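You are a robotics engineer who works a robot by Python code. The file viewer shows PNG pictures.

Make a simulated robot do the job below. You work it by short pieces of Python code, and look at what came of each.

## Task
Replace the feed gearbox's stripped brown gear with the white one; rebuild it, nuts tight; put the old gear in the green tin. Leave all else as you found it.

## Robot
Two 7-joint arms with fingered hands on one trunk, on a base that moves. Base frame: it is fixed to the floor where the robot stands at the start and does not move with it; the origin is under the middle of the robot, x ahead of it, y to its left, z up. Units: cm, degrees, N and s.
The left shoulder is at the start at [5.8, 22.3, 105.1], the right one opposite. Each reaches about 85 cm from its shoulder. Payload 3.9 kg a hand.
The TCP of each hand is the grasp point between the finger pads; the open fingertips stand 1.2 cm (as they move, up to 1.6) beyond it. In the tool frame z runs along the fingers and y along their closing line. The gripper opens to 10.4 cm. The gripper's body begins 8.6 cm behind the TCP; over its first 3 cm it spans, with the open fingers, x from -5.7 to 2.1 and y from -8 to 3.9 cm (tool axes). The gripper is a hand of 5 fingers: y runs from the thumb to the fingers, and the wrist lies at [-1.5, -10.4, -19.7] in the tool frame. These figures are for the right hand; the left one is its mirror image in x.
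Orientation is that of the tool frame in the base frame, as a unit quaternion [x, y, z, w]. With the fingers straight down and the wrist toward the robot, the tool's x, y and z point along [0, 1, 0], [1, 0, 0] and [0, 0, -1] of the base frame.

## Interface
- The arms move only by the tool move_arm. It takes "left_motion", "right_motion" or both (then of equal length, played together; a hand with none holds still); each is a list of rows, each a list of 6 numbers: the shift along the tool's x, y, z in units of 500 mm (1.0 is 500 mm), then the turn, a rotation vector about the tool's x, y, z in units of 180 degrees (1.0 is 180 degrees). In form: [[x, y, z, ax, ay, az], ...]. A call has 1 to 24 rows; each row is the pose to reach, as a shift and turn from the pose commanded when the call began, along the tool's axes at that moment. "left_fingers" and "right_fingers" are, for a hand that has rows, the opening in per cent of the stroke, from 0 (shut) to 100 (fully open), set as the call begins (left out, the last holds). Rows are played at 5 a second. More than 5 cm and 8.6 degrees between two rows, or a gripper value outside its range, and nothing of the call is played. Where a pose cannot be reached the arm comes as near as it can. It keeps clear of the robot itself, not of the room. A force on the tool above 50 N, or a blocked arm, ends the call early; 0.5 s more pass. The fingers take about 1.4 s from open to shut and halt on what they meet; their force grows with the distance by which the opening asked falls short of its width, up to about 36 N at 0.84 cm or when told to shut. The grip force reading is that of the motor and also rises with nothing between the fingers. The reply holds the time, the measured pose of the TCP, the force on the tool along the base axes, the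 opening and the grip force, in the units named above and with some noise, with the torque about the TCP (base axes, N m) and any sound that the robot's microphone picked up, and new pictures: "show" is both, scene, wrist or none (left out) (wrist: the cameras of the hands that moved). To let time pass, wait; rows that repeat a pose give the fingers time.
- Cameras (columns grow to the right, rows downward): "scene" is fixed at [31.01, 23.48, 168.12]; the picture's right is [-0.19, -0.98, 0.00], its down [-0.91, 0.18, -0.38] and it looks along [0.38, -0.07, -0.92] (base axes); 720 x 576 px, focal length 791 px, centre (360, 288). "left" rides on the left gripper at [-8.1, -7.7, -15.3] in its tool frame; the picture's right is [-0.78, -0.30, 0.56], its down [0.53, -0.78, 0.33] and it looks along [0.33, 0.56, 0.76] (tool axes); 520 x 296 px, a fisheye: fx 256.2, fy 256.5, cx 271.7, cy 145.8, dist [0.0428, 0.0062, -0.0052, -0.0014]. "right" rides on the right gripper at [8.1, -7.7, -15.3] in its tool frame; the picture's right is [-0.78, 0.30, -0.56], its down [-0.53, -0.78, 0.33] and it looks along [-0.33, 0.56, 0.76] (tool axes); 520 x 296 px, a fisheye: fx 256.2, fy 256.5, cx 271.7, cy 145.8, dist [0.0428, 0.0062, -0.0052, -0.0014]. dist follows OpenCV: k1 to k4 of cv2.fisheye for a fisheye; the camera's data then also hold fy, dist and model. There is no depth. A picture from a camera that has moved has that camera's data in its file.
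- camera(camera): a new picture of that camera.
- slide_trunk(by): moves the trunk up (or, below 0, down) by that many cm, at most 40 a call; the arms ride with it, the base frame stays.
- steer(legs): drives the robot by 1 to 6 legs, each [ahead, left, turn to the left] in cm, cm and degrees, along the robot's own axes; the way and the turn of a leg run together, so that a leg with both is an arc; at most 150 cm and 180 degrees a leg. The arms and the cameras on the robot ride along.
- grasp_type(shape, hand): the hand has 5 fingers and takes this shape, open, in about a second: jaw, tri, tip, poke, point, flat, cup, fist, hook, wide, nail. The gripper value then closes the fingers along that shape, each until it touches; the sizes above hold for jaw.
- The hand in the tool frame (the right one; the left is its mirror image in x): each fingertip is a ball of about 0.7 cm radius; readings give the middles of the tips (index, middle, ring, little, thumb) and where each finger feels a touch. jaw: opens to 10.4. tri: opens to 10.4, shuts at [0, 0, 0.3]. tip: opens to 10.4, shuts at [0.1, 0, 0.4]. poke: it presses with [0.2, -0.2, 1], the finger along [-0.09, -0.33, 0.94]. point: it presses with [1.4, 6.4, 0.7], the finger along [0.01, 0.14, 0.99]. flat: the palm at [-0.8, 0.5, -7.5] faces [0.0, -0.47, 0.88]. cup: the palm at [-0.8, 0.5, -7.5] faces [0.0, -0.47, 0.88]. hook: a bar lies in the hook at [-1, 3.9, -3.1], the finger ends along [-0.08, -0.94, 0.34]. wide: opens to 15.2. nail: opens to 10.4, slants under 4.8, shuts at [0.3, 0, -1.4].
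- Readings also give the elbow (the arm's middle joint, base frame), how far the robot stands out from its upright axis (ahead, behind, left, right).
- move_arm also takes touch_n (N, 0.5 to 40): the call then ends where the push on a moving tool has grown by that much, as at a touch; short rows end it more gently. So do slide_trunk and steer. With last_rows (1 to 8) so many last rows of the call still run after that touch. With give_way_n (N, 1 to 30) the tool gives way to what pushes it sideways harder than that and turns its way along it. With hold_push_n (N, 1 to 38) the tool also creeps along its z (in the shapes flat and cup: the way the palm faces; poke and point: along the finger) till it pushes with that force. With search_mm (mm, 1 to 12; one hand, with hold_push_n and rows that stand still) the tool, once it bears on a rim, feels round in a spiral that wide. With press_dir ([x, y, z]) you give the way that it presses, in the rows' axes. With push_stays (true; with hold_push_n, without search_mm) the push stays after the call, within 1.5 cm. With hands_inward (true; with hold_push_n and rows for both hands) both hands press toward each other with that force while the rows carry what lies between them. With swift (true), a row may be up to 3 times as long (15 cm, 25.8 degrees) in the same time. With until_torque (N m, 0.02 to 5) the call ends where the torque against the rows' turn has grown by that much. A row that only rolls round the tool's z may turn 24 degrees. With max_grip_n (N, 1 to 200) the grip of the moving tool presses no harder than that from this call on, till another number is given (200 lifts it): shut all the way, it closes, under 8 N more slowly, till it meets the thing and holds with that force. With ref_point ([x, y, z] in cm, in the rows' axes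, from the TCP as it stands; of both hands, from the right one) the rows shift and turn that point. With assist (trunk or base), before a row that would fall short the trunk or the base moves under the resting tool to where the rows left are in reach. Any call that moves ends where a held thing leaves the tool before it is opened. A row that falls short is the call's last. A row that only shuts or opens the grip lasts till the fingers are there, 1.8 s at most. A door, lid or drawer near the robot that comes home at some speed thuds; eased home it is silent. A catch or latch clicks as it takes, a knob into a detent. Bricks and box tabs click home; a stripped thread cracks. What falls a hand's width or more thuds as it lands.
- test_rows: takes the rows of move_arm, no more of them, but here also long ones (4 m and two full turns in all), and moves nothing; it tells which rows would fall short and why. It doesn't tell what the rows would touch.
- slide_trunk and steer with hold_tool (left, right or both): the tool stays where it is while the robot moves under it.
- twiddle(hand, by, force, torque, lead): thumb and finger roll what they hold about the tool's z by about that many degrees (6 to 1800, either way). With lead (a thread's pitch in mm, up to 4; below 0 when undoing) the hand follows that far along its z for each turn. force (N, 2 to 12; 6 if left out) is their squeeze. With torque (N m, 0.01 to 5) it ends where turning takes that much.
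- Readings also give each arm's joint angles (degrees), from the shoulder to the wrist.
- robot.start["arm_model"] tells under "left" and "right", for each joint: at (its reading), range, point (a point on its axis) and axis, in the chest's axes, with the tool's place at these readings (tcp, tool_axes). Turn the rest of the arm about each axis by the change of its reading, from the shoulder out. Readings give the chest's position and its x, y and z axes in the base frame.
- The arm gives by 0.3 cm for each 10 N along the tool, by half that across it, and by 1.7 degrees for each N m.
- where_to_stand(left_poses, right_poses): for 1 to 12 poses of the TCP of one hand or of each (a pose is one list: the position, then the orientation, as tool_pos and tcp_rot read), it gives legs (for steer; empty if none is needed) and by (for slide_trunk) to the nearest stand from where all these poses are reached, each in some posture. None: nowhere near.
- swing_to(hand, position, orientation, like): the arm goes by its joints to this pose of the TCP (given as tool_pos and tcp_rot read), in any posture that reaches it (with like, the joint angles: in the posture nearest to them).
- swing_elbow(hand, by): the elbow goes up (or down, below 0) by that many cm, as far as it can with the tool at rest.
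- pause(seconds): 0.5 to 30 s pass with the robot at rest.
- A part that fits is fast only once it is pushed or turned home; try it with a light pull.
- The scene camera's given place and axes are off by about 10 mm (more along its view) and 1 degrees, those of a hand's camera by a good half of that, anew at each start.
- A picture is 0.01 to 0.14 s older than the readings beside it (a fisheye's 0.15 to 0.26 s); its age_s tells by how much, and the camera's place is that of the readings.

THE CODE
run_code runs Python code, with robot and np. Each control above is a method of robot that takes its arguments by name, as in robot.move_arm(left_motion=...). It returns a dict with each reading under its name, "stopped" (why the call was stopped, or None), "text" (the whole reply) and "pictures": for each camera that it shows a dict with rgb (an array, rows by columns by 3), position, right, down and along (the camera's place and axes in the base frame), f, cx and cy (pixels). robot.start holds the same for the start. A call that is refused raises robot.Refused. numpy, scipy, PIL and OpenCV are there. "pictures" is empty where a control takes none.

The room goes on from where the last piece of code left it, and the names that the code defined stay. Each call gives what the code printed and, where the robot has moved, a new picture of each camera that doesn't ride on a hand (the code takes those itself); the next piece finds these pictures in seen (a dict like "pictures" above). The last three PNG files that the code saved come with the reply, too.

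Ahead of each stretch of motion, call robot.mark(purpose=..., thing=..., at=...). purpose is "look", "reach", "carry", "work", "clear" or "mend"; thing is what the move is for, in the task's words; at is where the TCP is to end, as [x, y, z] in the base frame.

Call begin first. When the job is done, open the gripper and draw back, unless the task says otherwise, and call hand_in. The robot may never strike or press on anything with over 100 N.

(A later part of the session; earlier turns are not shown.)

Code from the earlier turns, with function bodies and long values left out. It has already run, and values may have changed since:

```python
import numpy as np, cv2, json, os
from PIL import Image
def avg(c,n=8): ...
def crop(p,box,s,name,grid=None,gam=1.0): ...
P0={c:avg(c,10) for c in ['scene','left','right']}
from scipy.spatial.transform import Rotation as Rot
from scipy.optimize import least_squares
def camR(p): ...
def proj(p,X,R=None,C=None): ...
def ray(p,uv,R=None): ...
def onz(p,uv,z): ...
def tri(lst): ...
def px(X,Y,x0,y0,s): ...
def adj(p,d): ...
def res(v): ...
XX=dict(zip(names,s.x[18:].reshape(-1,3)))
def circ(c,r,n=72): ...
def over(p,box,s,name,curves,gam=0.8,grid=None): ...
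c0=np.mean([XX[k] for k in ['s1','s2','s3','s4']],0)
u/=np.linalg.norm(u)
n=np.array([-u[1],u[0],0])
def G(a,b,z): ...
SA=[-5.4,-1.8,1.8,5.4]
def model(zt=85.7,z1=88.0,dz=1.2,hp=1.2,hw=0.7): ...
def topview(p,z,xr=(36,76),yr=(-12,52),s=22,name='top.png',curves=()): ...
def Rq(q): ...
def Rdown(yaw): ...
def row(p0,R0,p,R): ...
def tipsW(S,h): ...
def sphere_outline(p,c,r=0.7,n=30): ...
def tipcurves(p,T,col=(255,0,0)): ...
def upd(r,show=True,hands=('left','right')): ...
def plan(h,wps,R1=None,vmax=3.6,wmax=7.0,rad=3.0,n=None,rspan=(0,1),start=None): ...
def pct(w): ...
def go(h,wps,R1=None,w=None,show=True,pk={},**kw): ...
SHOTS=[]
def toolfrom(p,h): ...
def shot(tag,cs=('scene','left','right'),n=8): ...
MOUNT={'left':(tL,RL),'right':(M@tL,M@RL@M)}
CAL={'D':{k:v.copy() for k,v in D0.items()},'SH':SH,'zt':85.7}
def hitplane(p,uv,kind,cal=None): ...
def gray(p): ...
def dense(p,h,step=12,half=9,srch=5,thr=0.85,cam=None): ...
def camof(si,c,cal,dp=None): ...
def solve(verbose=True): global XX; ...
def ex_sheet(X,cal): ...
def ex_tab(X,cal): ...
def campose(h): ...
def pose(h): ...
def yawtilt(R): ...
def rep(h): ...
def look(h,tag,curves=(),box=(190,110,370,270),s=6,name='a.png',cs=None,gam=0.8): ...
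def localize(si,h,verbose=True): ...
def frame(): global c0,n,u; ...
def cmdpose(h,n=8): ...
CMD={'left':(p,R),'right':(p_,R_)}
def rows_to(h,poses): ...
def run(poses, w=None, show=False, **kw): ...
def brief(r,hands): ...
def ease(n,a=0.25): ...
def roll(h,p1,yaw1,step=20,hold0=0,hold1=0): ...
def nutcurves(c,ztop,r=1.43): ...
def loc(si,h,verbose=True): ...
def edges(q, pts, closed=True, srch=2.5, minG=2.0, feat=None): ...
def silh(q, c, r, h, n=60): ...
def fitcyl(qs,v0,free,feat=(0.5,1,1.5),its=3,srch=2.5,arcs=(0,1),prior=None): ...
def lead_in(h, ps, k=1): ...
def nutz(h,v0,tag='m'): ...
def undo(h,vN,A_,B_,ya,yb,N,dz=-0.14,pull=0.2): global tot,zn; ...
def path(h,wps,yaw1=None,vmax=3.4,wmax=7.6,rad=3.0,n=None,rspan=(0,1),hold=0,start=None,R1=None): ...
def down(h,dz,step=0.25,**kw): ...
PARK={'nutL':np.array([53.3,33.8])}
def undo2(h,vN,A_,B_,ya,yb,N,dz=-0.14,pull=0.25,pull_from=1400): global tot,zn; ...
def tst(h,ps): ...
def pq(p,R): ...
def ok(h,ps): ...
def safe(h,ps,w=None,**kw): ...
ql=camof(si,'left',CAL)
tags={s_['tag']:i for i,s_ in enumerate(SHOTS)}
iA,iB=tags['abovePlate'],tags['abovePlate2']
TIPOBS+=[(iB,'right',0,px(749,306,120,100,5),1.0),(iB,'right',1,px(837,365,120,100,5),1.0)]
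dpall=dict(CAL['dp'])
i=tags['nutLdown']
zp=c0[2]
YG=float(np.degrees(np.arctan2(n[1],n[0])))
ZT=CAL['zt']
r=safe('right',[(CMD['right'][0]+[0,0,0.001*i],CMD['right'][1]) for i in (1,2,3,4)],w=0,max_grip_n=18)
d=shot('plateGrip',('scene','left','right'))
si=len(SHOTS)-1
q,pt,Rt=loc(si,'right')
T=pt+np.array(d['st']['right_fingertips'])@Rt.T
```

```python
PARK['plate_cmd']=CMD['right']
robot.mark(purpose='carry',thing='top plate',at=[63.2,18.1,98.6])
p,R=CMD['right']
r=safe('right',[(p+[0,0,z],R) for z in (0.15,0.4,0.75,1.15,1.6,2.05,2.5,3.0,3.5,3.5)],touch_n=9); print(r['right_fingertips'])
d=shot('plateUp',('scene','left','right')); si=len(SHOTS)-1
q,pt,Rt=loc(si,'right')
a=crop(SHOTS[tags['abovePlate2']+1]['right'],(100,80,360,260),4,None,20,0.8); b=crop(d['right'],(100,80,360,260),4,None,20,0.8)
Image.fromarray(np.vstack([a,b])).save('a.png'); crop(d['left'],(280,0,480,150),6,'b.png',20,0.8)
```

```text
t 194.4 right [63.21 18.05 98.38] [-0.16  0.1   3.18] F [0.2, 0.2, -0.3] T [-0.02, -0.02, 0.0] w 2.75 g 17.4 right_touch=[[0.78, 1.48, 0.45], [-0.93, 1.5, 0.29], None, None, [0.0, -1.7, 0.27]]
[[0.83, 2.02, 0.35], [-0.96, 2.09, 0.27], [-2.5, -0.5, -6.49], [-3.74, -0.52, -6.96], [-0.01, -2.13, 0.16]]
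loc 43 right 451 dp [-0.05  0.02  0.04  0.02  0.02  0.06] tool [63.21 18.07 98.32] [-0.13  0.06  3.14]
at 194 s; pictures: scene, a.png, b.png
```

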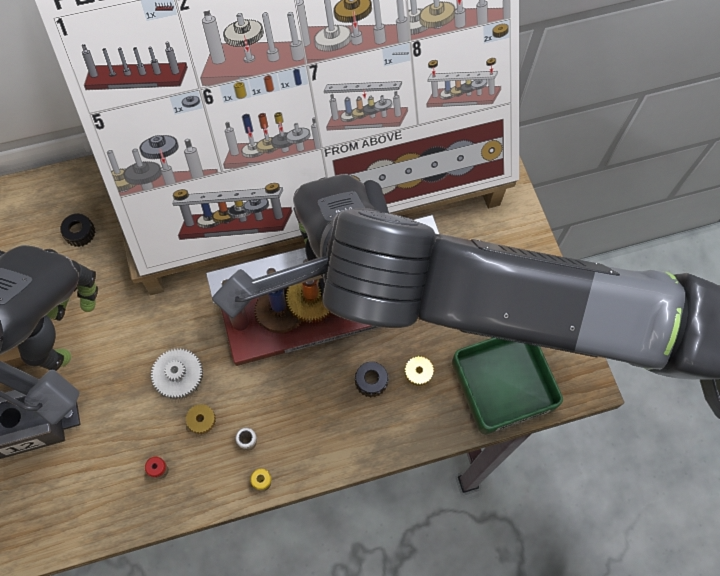

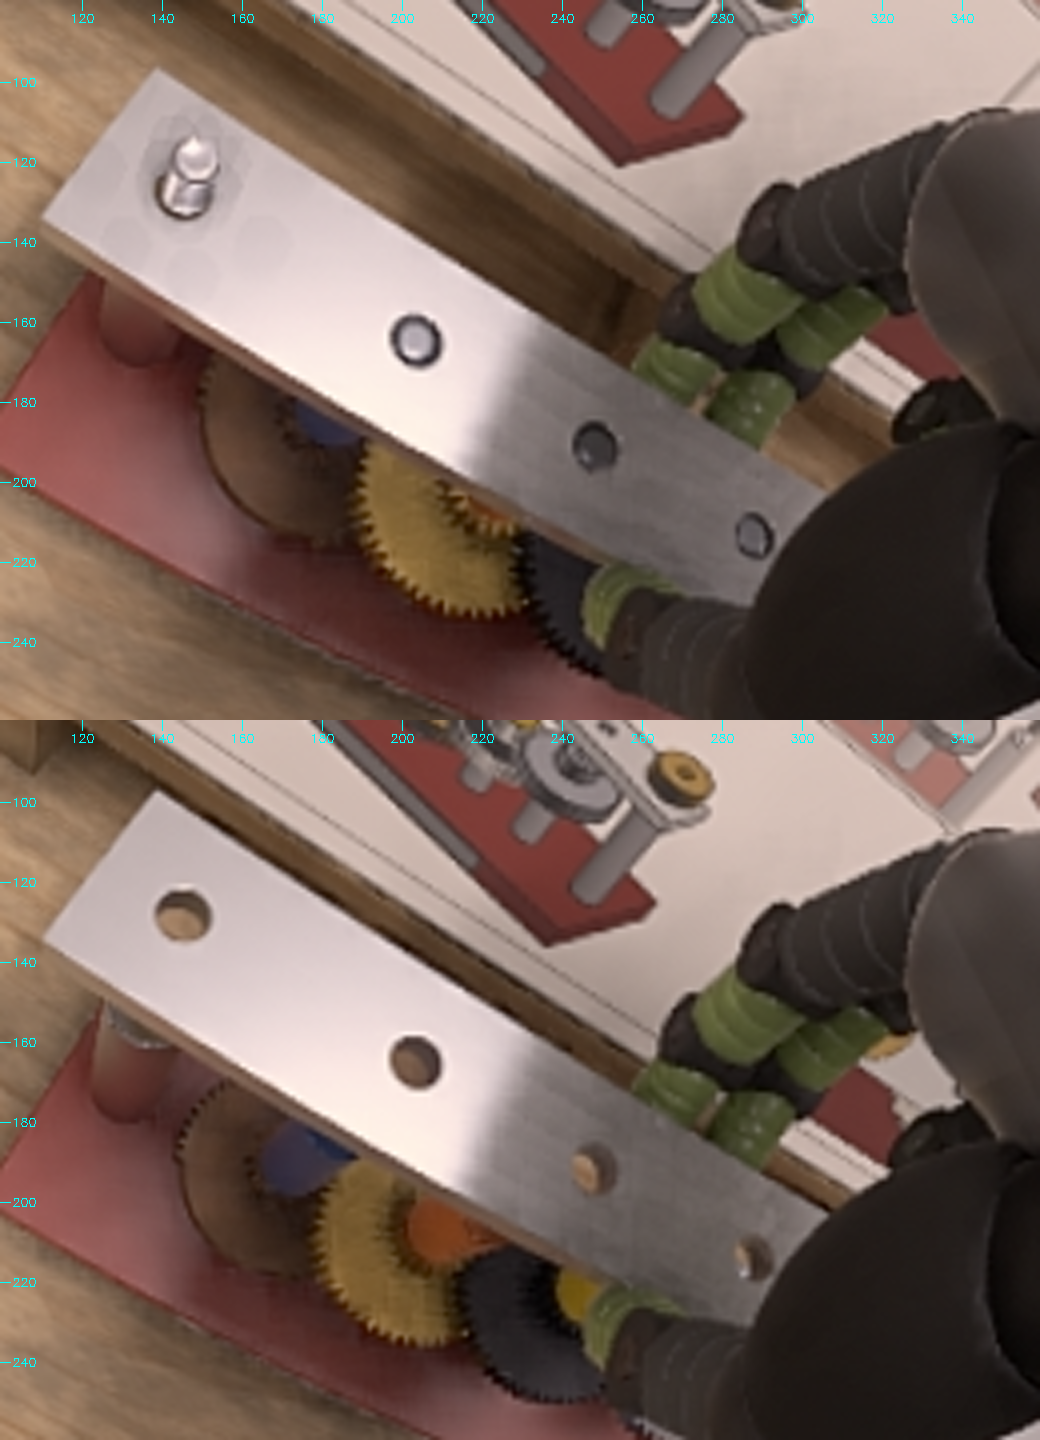

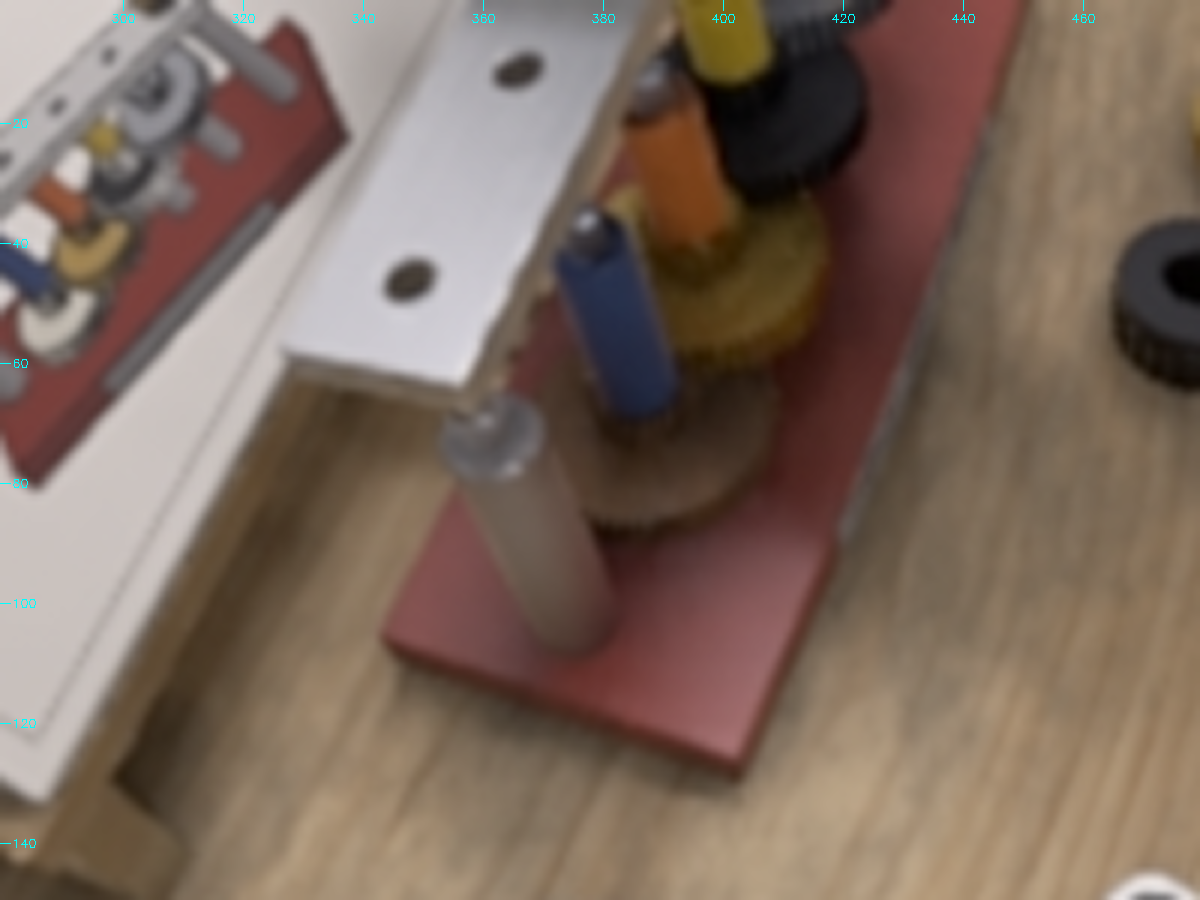

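```python
def virt(h,p,R):
    t,Rm=MOUNT[h]; q=dict(P0[h]); Rc=R@Rm; q['position']=np.array(p)+R@t; q['right'],q['down'],q['along']=Rc.T; return adj(q,CAL['D'][h])
tg=np.array([G(a,0,z) for a in (-9.75,-5.4,5.4,9.75) for z in (87.5,98)])
for p,yw,pit in [((57,-9,102),45,25),((58,-9,100),40,30),((58,-10,101),35,30),((59,-9,100),45,35)]:
    R=Rdown(yw)@Rot.from_euler('x',-pit,degrees=True).as_matrix(); p=np.array(p,float); q=virt('right',p,R)
    print(p,yw,pit,'z axis',R[:,2],'cam',q['position'],'plate ends',p+R[:,0]*11.4,p-R[:,0]*11.4,'wrist',p+R@[-1.5,-10.4,-19.7]); print(proj(q,tg).round(0).tolist())
    print(ok('right',[(G(3,-4,101),Rdown(YG)),(p,R)]))
```

```text
[ 57.  -9. 102.] 45 25 z axis [ 0.3   0.3  -0.91] cam [ 42.41 -12.27 113.04] plate ends [ 48.94  -0.94 102.  ] [ 65.06 -17.06 102.  ] wrist [ 45.51 -22.61 115.46]
[[134.0, 63.0], [159.0, 15.0], [141.0, 78.0], [167.0, 28.0], [162.0, 122.0], [194.0, 70.0], [173.0, 144.0], [208.0, 91.0]]
ok
[ 58.  -9. 100.] 40 30 z axis [ 0.38  0.32 -0.87] cam [ 42.48 -11.57 109.9 ] plate ends [ 50.67  -0.27 100.  ] [ 65.33 -17.73 100.  ] wrist [ 44.52 -22.27 111.86]
[[109.0, 62.0], [135.0, 9.0], [117.0, 77.0], [144.0, 22.0], [142.0, 121.0], [176.0, 62.0], [156.0, 143.0], [193.0, 83.0]]
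ok
[ 58. -10. 101.] 35 30 z axis [ 0.41  0.29 -0.87] cam [ 42.32 -11.21 110.9 ] plate ends [ 51.46  -0.66 101.  ] [ 64.54 -19.34 101.  ] wrist [ 43.41 -22.04 112.86]
[[89.0, 60.0], [113.0, 6.0], [97.0, 75.0], [123.0, 18.0], [125.0, 120.0], [156.0, 59.0], [139.0, 141.0], [174.0, 80.0]]
ok
[ 59.  -9. 100.] 45 35 z axis [ 0.41  0.41 -0.82] cam [ 43.19 -13.49 108.68] plate ends [ 50.94  -0.94 100.  ] [ 67.06 -17.06 100.  ] wrist [ 46.05 -24.07 110.17]
[[112.0, 78.0], [139.0, 27.0], [119.0, 92.0], [148.0, 38.0], [141.0, 135.0], [176.0, 75.0], [154.0, 156.0], [192.0, 95.0]]
ok
at 194 s; pictures: scene
```

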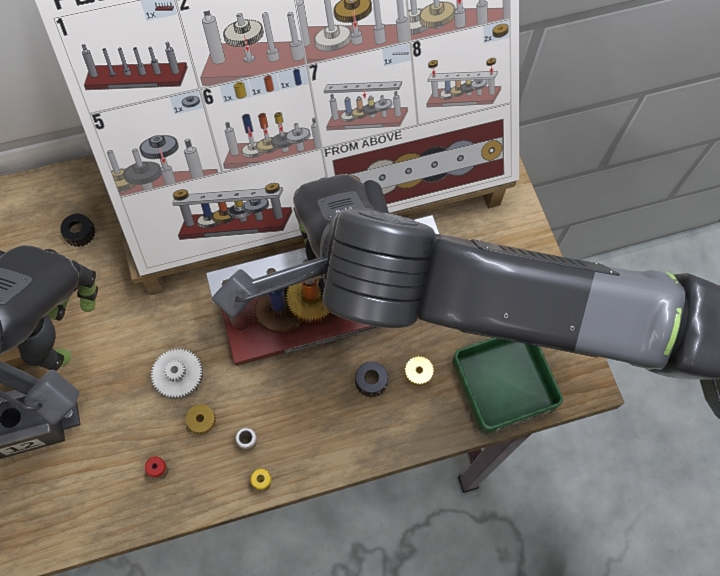

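```python
tg=np.array([G(-5.4,0,87.5),G(-5.4,0,97.5),G(-1.8,0,89),G(1.8,0,90),G(5.4,0,91),G(5.4,0,97)])
best=[]
for yw in range(30,66,5):
  for pit in range(10,36,5):
    for x in (54,56,58,60):
      for z in (99,101,103):
        R=Rdown(yw)@Rot.from_euler('x',-pit,degrees=True).as_matrix(); p=np.array([x,-7.5,z]); uv=proj(virt('right',p,R),tg)
        m1=uv[:,1].min()-3; m2=(97+(uv[:,0]-139)*0.64-uv[:,1]).min()
        best.append((min(m1,m2),yw,pit,x,z))
best.sort(reverse=True)
for b in best[:60:4]:
    R=Rdown(b[1])@Rot.from_euler('x',-b[2],degrees=True).as_matrix(); p=np.array([b[3],-7.5,b[4]])
    print(np.round(b,1),ok('right',[(G(3,-4,101),Rdown(YG)),(p,R)]))
```

```text
[ 45.6  65.   15.   54.  103. ] row 2: joint 7 at its end (1 is at the shoulder); short by 3.4 cm and 
[ 41.8  65.   20.   54.  101. ] row 2: joint 7 at its end (1 is at the shoulder); short by 2.8 cm and 
[ 38.5  65.   15.   54.  101. ] row 2: joint 7 at its end (1 is at the shoulder); short by 3.4 cm and 
[37.5 55.  25.  54.  99. ] ok
[ 35.5  65.   20.   58.  101. ] row 2: joint 7 at its end (1 is at the shoulder); short by 4.3 cm and 
[ 33.7  65.   15.   56.  101. ] row 2: joint 7 at its end (1 is at the shoulder); short by 3.9 cm and 
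[33.1 55.  25.  56.  99. ] row 2: joint 7 at its end (1 is at the shoulder); short by 1.1 cm and 
[31.9 65.  20.  58.  99. ] row 2: joint 7 at its end (1 is at the shoulder); short by 4.3 cm and 
[30.1 65.  15.  54.  99. ] row 2: joint 7 at its end (1 is at the shoulder); short by 3.4 cm and 
[ 29.8  65.   20.   54.  103. ] row 2: joint 7 at its end (1 is at the shoulder); short by 3.4 cm and 
[ 28.7  65.   15.   58.  101. ] row 2: joint 7 at its end (1 is at the shoulder); short by 4.3 cm and 
[28.5 60.  25.  60.  99. ] row 2: joint 7 at its end (1 is at the shoulder); short by 3.3 cm and 
[26.6 65.  20.  60.  99. ] row 2: joint 7 at its end (1 is at the shoulder); short by 4.5 cm and 
[ 26.3  60.   25.   54.  101. ] row 2: joint 7 at its end (1 is at the shoulder); short by 1.9 cm and 
[ 25.7  60.   20.   56.  103. ] row 2: joint 7 at its end (1 is at the shoulder); short by 2.5 cm and
at 194 s; pictures: scene
```

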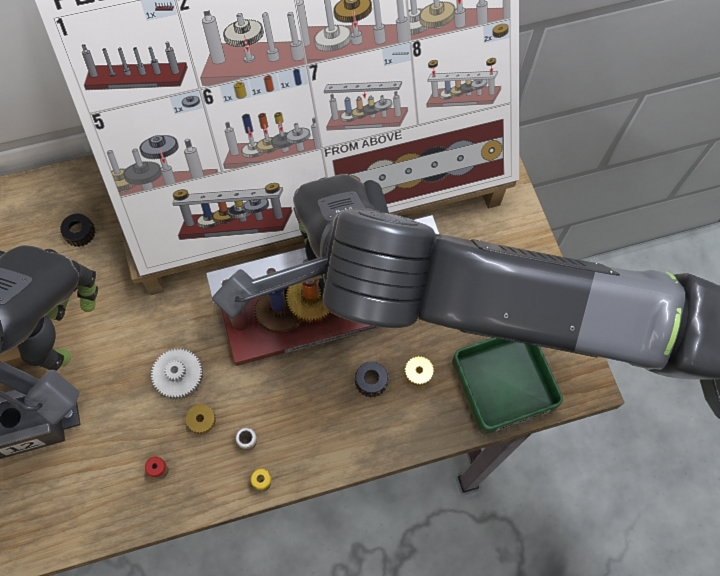

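```python
WAIT=(np.array([54.5,-7.5,99.5]),Rdown(48)@Rot.from_euler('x',-22,degrees=True).as_matrix())
robot.mark(purpose='carry',thing='top plate',at=[54.5,-7.5,99.5])
r=safe('right',path('right',[G(3,-3,101),WAIT[0]],R1=WAIT[1],rad=5,vmax=2.6,rspan=(0.15,1),hold=1)); print(r['right_joint angles'],r['right_fingertips'])
d=shot('open',('scene','left','right'),n=12); si=len(SHOTS)-1; loc(si,'right'); loc(si,'left')
crop(d['scene'],(200,225,460,375),6,'a.png',20,0.8); crop(d['right'],(100,0,320,170),7,'b.png',20,0.75); crop(d['left'],(330,0,470,140),8,'c.png',20,0.8)
```

```text
t 197.9 right [54.53 -7.47 99.64] [  9.02 -20.62  47.07] F [0.5, 0.6, -0.3] T [0.01, 0.03, 0.0] w 2.73 g 18.5 right_touch=[[0.79, 1.48, 0.43], [-0.89, 1.53, 0.29], None, None, [0.08, -1.7, 0.26]]
[104.9, 58.5, -81.2, 118.3, -97.0, 43.6, -161.0] [[0.83, 2.02, 0.35], [-0.96, 2.09, 0.27], [-2.5, -0.5, -6.49], [-3.74, -0.52, -6.96], [-0.08, -2.26, 0.32]]
loc 44 right 161 dp [ 0.02  0.22 -0.19  0.08 -0.12  0.12] tool [54.37 -7.68 99.59] [  9.21 -20.58  47.1 ]
loc 44 left 271 dp [-0.03  0.   -0.12  0.16 -0.08 -0.03] tool [ 60.59  41.97 100.08] [ -0.14  -0.14 -30.3 ]
at 198 s; pictures: scene, a.png, b.png, c.png
```

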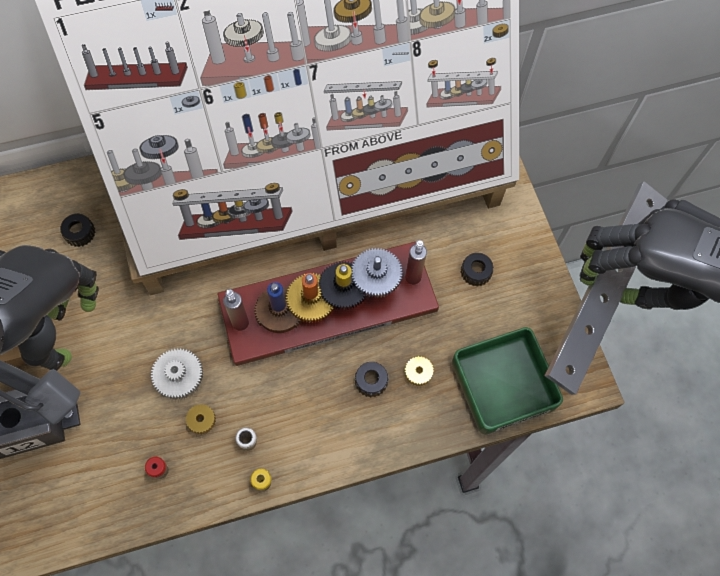

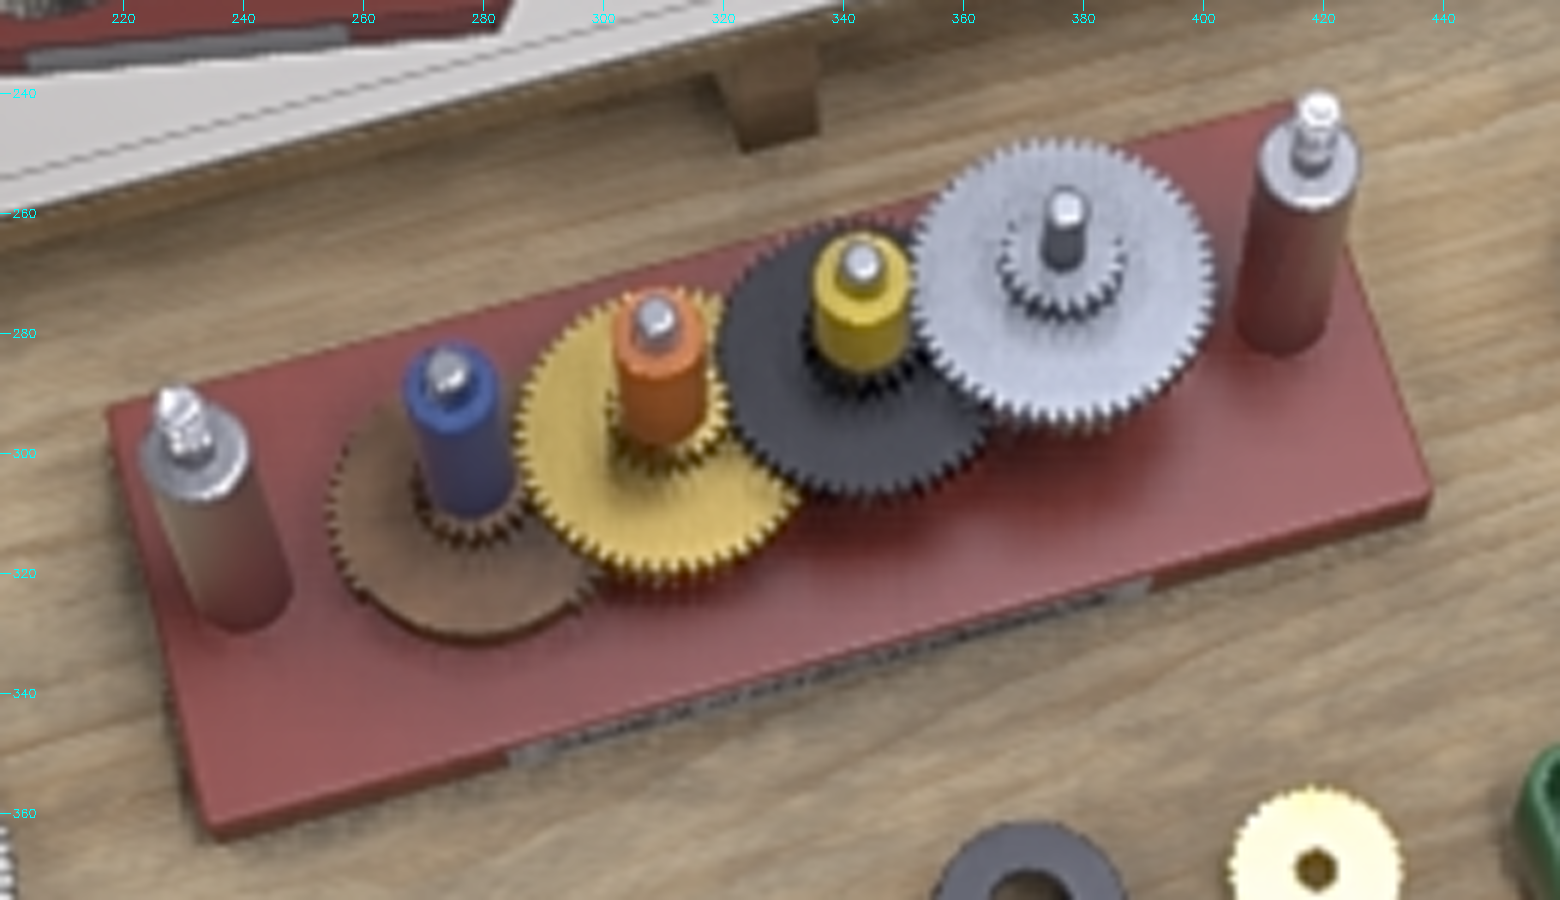

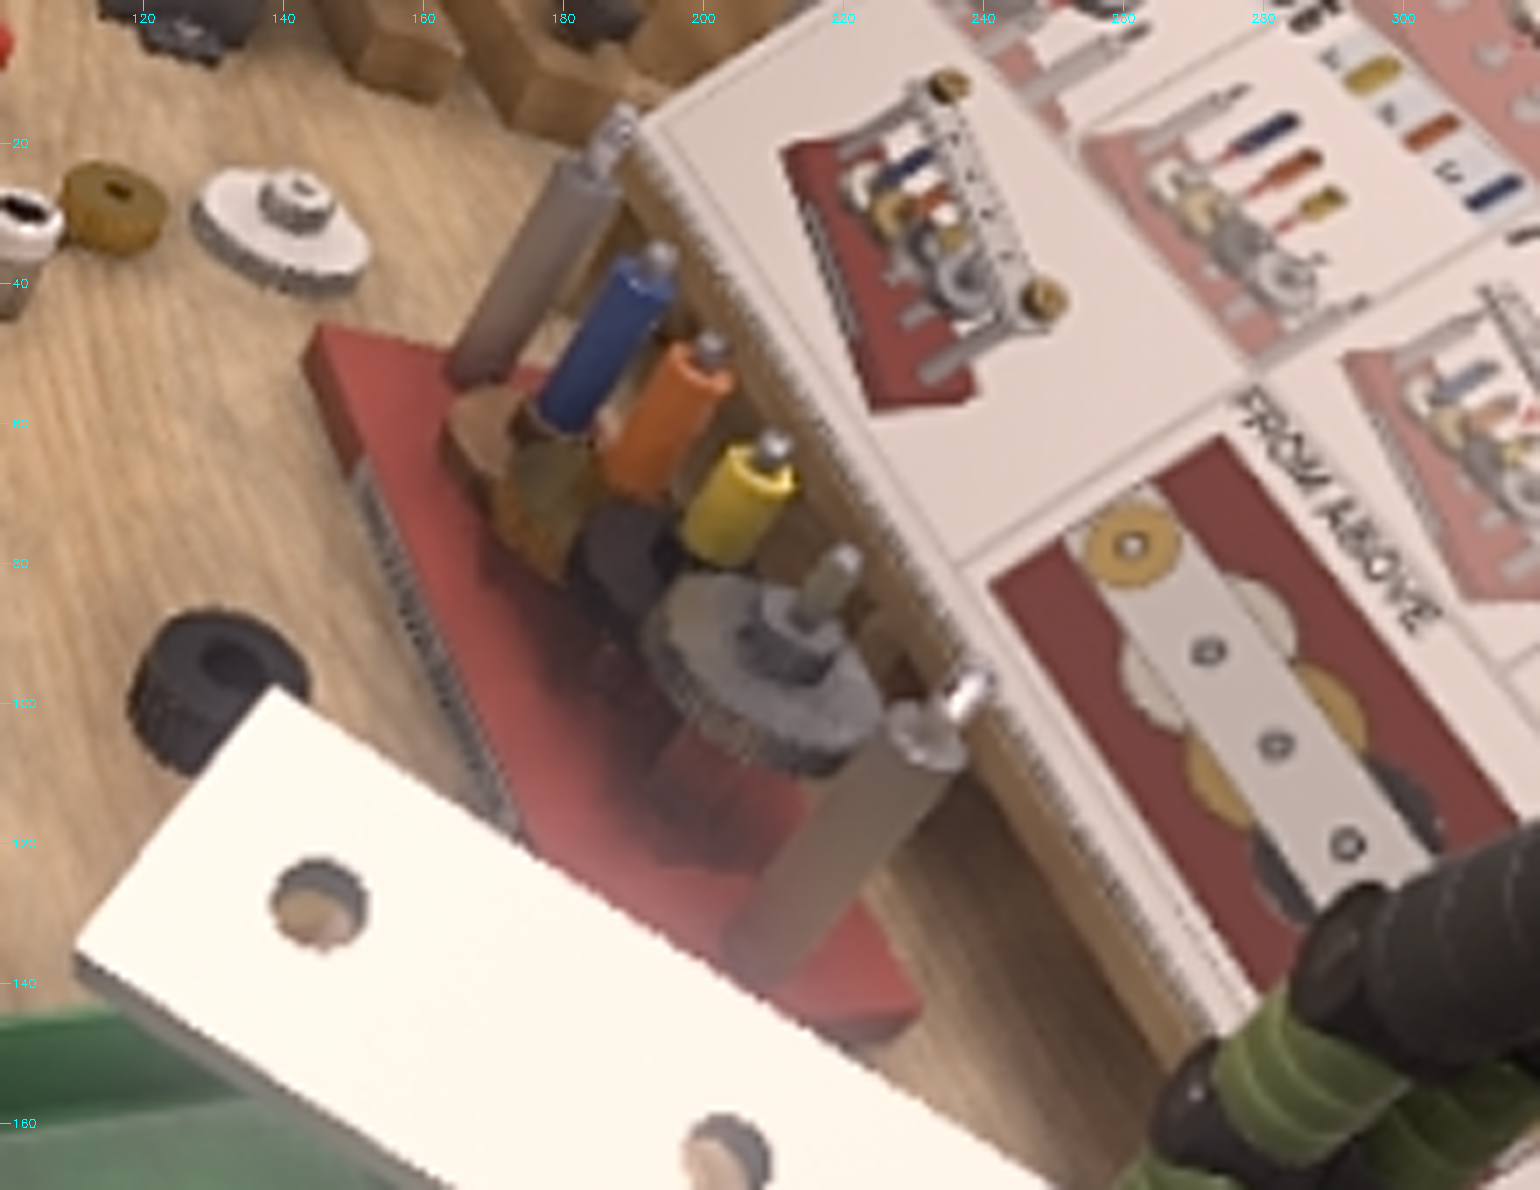

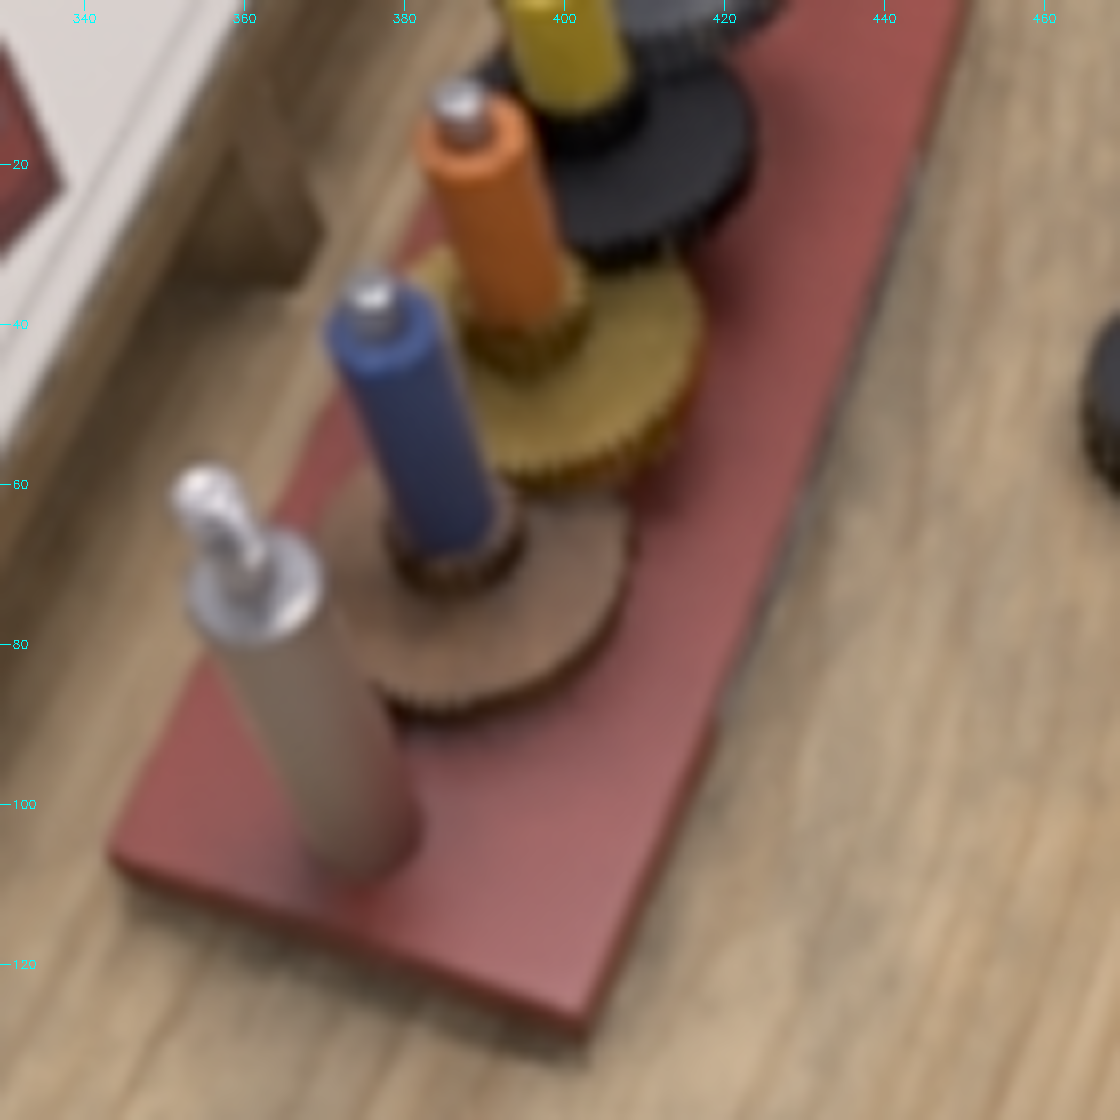

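```python
iO=len(SHOTS)-1; QO=[camof(iO,c,CAL) for c in ['scene','left','right']]
def fitcirc(qs,v0,free,arc=(0,360),its=3,srch=2.0,feat=None,N=48,rel=True):
    v=np.array(v0,float) # x,y,z,r ; arc relative to the direction toward the camera
    for it in range(its):
        E=[]
        for q in qs:
            w=np.array(q['position'])-v[:3]; a=(np.arctan2(w[1],w[0]) if rel else 0)+np.radians(np.linspace(*arc,N)); o=np.c_[np.cos(a),np.sin(a),0*a]
            e=edges(q,v[:3]+o*v[3],srch=srch if it==0 else 1.25,feat=feat)
            if e: E.append((q,o[[x[0] for x in e]],np.array([x[1] for x in e]),np.array([x[2] for x in e]),np.array([x[3] for x in e])))
        def f(z):
            w=v.copy(); w[free]=z
            return np.concatenate([((proj(q,w[:3]+o*w[3])-uv)*nr).sum(1)/0.3*np.sqrt(np.minimum(g/6,1)) for q,o,uv,nr,g in E])
        o=least_squares(f,v[free],loss='cauchy'); v[free]=o.x
    return v,len(o.fun),round(np.median(np.abs(o.fun))*0.3,2)
for i in range(3): print('spacer top',i+1,*fitcirc(QO,[*G(SA[i],0,94.1),0.75],[0,1,2,3]),G(SA[i],0,0))
for a in (-9.75,9.75): print('post top',*fitcirc([QO[0],QO[1] if a<0 else QO[2]],[*G(a,0,94.25),0.85],[0,1,2,3]))
wv,n_,m_=fitcirc([camof(iO,'scene',CAL),camof(tags['abovePlate'],'right',CAL),camof(tags['nutLparked'],'left',CAL)],[*XX['wg'][:2],86.75,2.7],[0,1,2,3],arc=(90,270)); print('white wheel',wv,n_,m_)
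def gearcurves(c,zw,rw=2.75,hw=0.8,hp=1.2,rp=1.02):
    return [circ([c[0],c[1],zw],rw,90),(circ([c[0],c[1],zw-hw],rw,90),(255,0,255)),(circ([c[0],c[1],zw+hp],rp,36),(0,255,255))]
cs=[]
for i in range(4): cs+=gearcurves(G(SA[i],0,0),88.35+1.1*i)+[(circ(G(SA[i],0,95.0),0.3,12),(255,0,0))]
for i in range(3): cs+=[(circ(G(SA[i],0,94.1),0.75,30),(255,255,255))]
cs+=gearcurves(XX['wg'],ZT+0.8)
over(QO[0],(140,225,440,405),5,'a.png',cs); over(QO[2],(120,10,250,130),9,'b.png',cs,0.7); over(QO[1],(330,0,470,140),8,'c.png',cs)
```

```text
spacer top 1 [62.84 23.48 94.15  0.82] 138 0.15 [62.84 23.47  0.  ]
spacer top 2 [63.03 19.86 94.18  0.83] 114 0.16 [63.05 19.88  0.  ]
spacer top 3 [63.27 16.3  94.14  0.83] 107 0.18 [63.26 16.29  0.  ]
post top [62.56 27.87 94.23  0.89] 91 0.15
post top [63.71  8.3  94.22  0.84] 88 0.25
white wheel [58.83 35.52 86.62  2.63] 119 0.19
at 198 s; pictures: a.png, b.png, c.png
```

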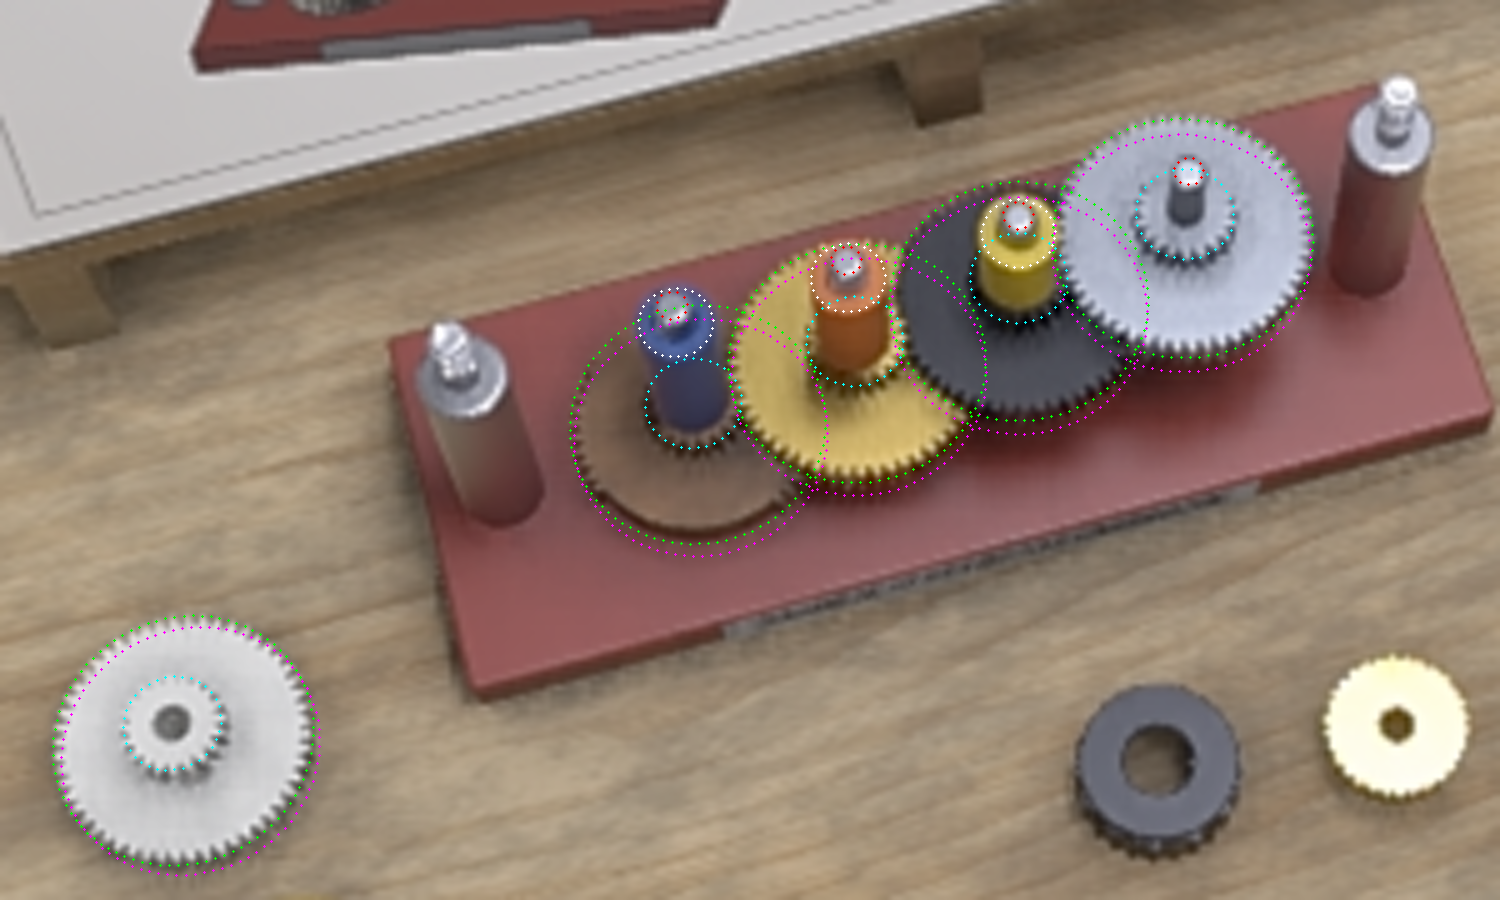

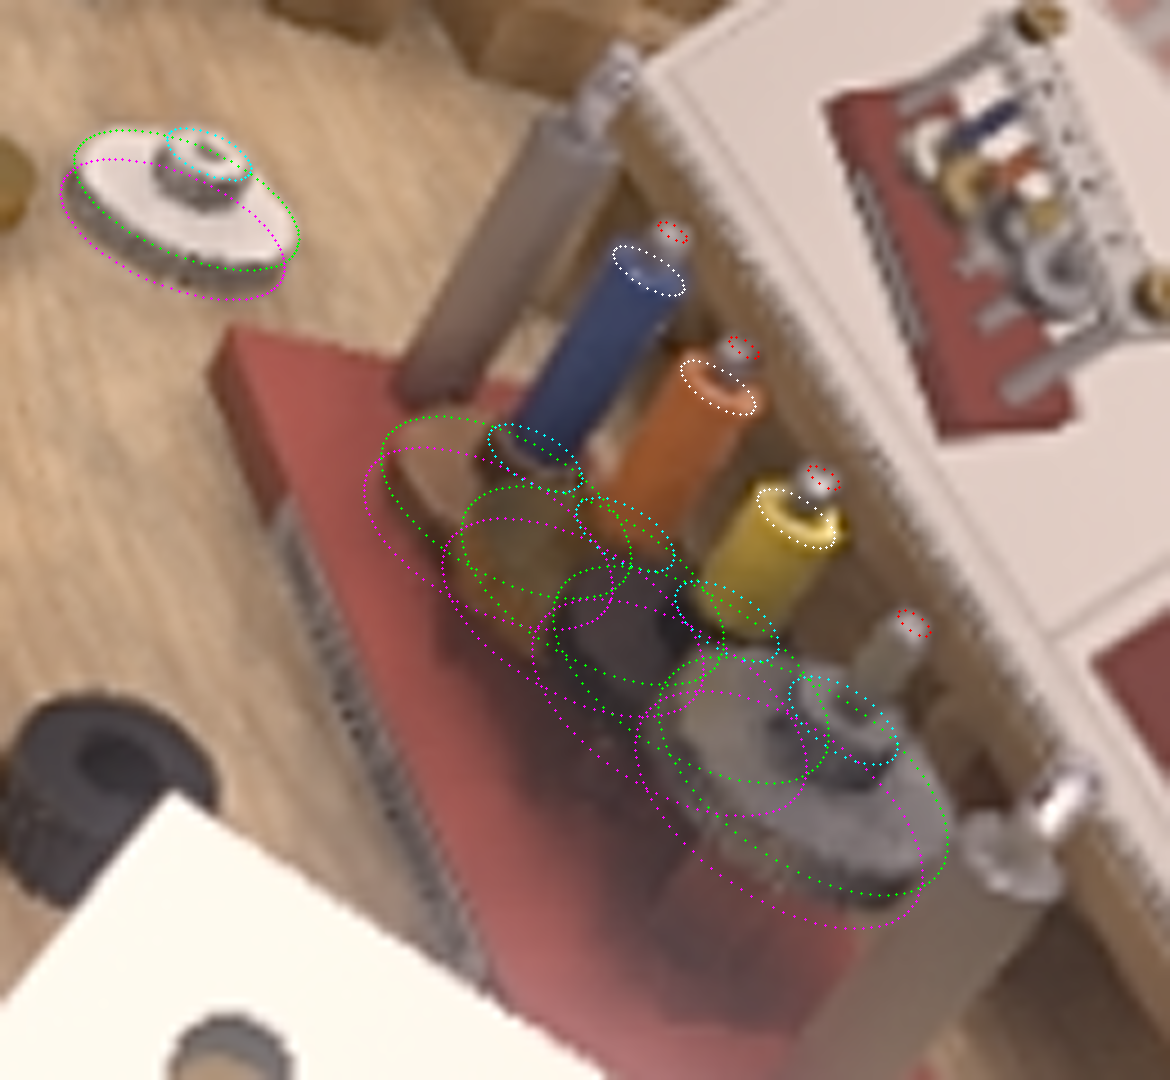

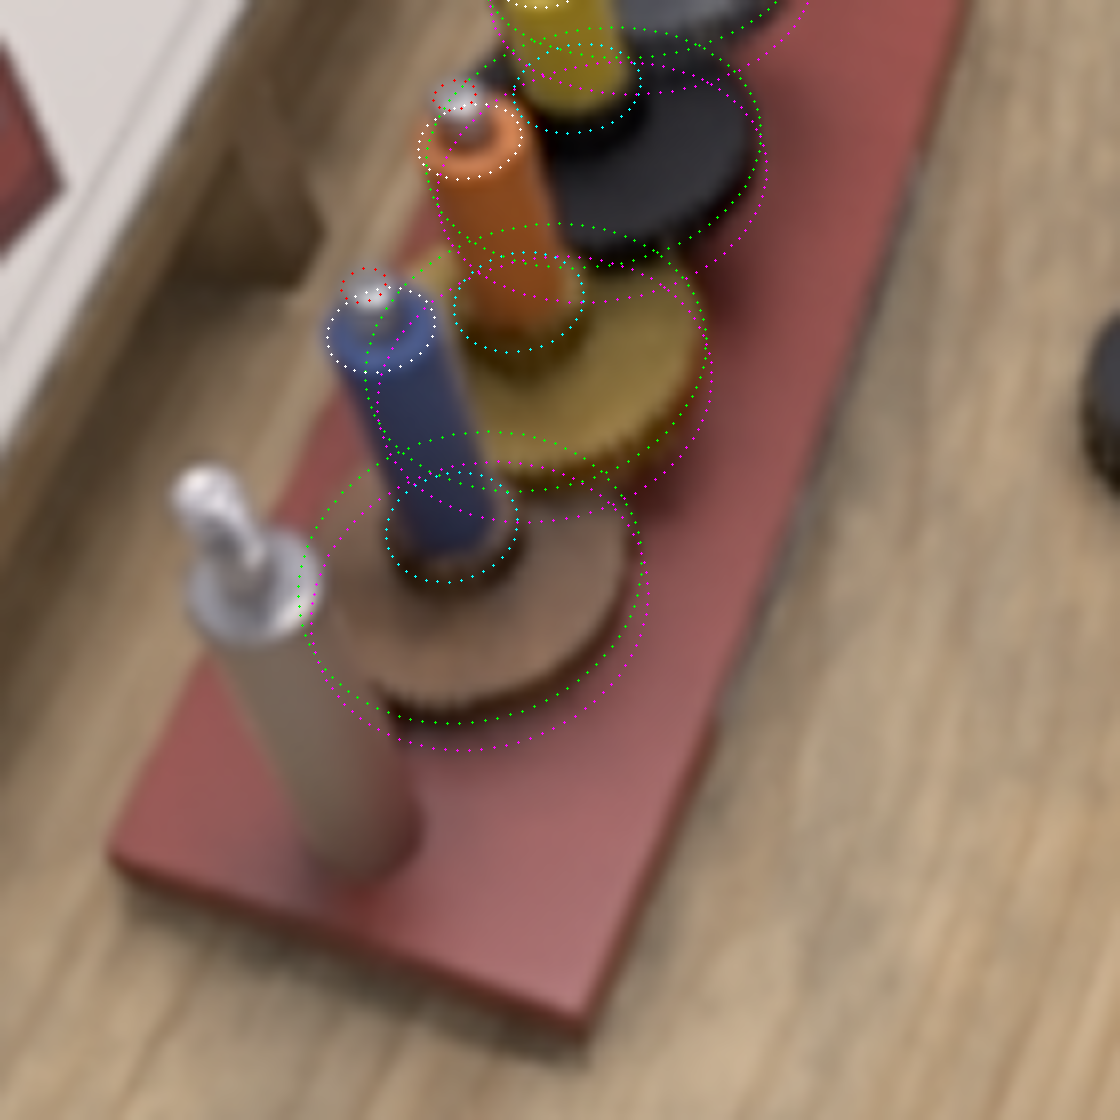

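```python
PARK.update(sp3=np.array([63.3,43.3]),sp2=np.array([57.9,42.0]),sp1=np.array([52.4,43.0]))
YS=YG-33
def tcp_for(c,zc,yaw,cy=0.12,cx=0.0):
    return np.array([c[0],c[1],zc])-Rdown(yaw)@np.array([cx,cy,0.35])
def here(h,tag,cs=None,n=5):
    d=shot(tag,cs or (h,),n=n); si=len(SHOTS)-1; q,pt,Rt=loc(si,h,False); pc=d[h+'_pose'][0]
    pf=0.7*pt+0.3*pc; d['pf']=pf; d['cmd']=CMD[h]
    print('  here',tag,si,'loc',pt,yawtilt(Rt),'cam',pc,'cmd',CMD[h][0],'err',pf-CMD[h][0]); return d,q,pf,Rt
def show(d,q,h,curves=(),box=(215,130,345,250),s=8,name='a.png',gam=0.75):
    pt,Rt=d[h+'_loc']; T=pt+np.array(d['st'][h+'_fingertips'])@Rt.T
    return over(q,box,s,name,tipcurves(q,T[[0,1,4]])+list(curves),gam=gam,grid=10)
robot.mark(purpose='reach',thing='yellow spacer',at=[float(x) for x in G(1.8,0,93.65)])
r=upd(robot.grasp_type(shape='tri',hand='left'),False); print(r['left_fingertips'])
t=tcp_for(G(SA[2],0,0),93.3,YS)
r=safe('left',path('left',[t+[0,0,6.5],t+[0,0,3]],YS,rad=3,hold=1),w=2.5); print(r['left_fingertips'])
d,q,pf,Rt=here('left','aboveSp3',('scene','left','right'))
cs=[]
for i in range(4): cs+=gearcurves(G(SA[i],0,0),88.45+1.1*i,rw=2.7,hp=1.1,rp=1.1)[::2]+[(circ(G(SA[i],0,94.9),0.3,12),(255,0,0))]
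for i in range(3): cs+=[(circ(G(SA[i],0,94.15),0.8,30),(255,255,255))]
show(d,q,'left',cs,box=(220,100,400,280),s=7)
crop(d['right'],(130,0,290,130),8,'b.png',20,0.7)
```

```text
[[-0.77, 5.96, 0.33], [0.91, 5.4, 0.51], [2.49, -0.64, -5.61], [3.64, -0.72, -6.18], [0.03, -5.93, 0.24]]
t 202.7 left [63.27 16.29 96.82] [  0.04   0.15 -29.78] F [0.2, 0.6, -0.4] T [0.02, -0.03, 0.02] w 2.35 g 0.0
[[-0.85, 1.94, 0.43], [0.84, 1.89, 0.46], [2.4, -0.76, -5.51], [3.64, -0.72, -6.18], [-0.01, -2.01, 0.36]]
  here aboveSp3 45 loc [63.32 16.24 96.82] [ -0.     0.06 -29.81] cam [63.27 16.29 96.82] cmd [63.16 16.35 96.65] err [ 0.14 -0.09  0.17]
at 203 s; pictures: scene, a.png, b.png
```

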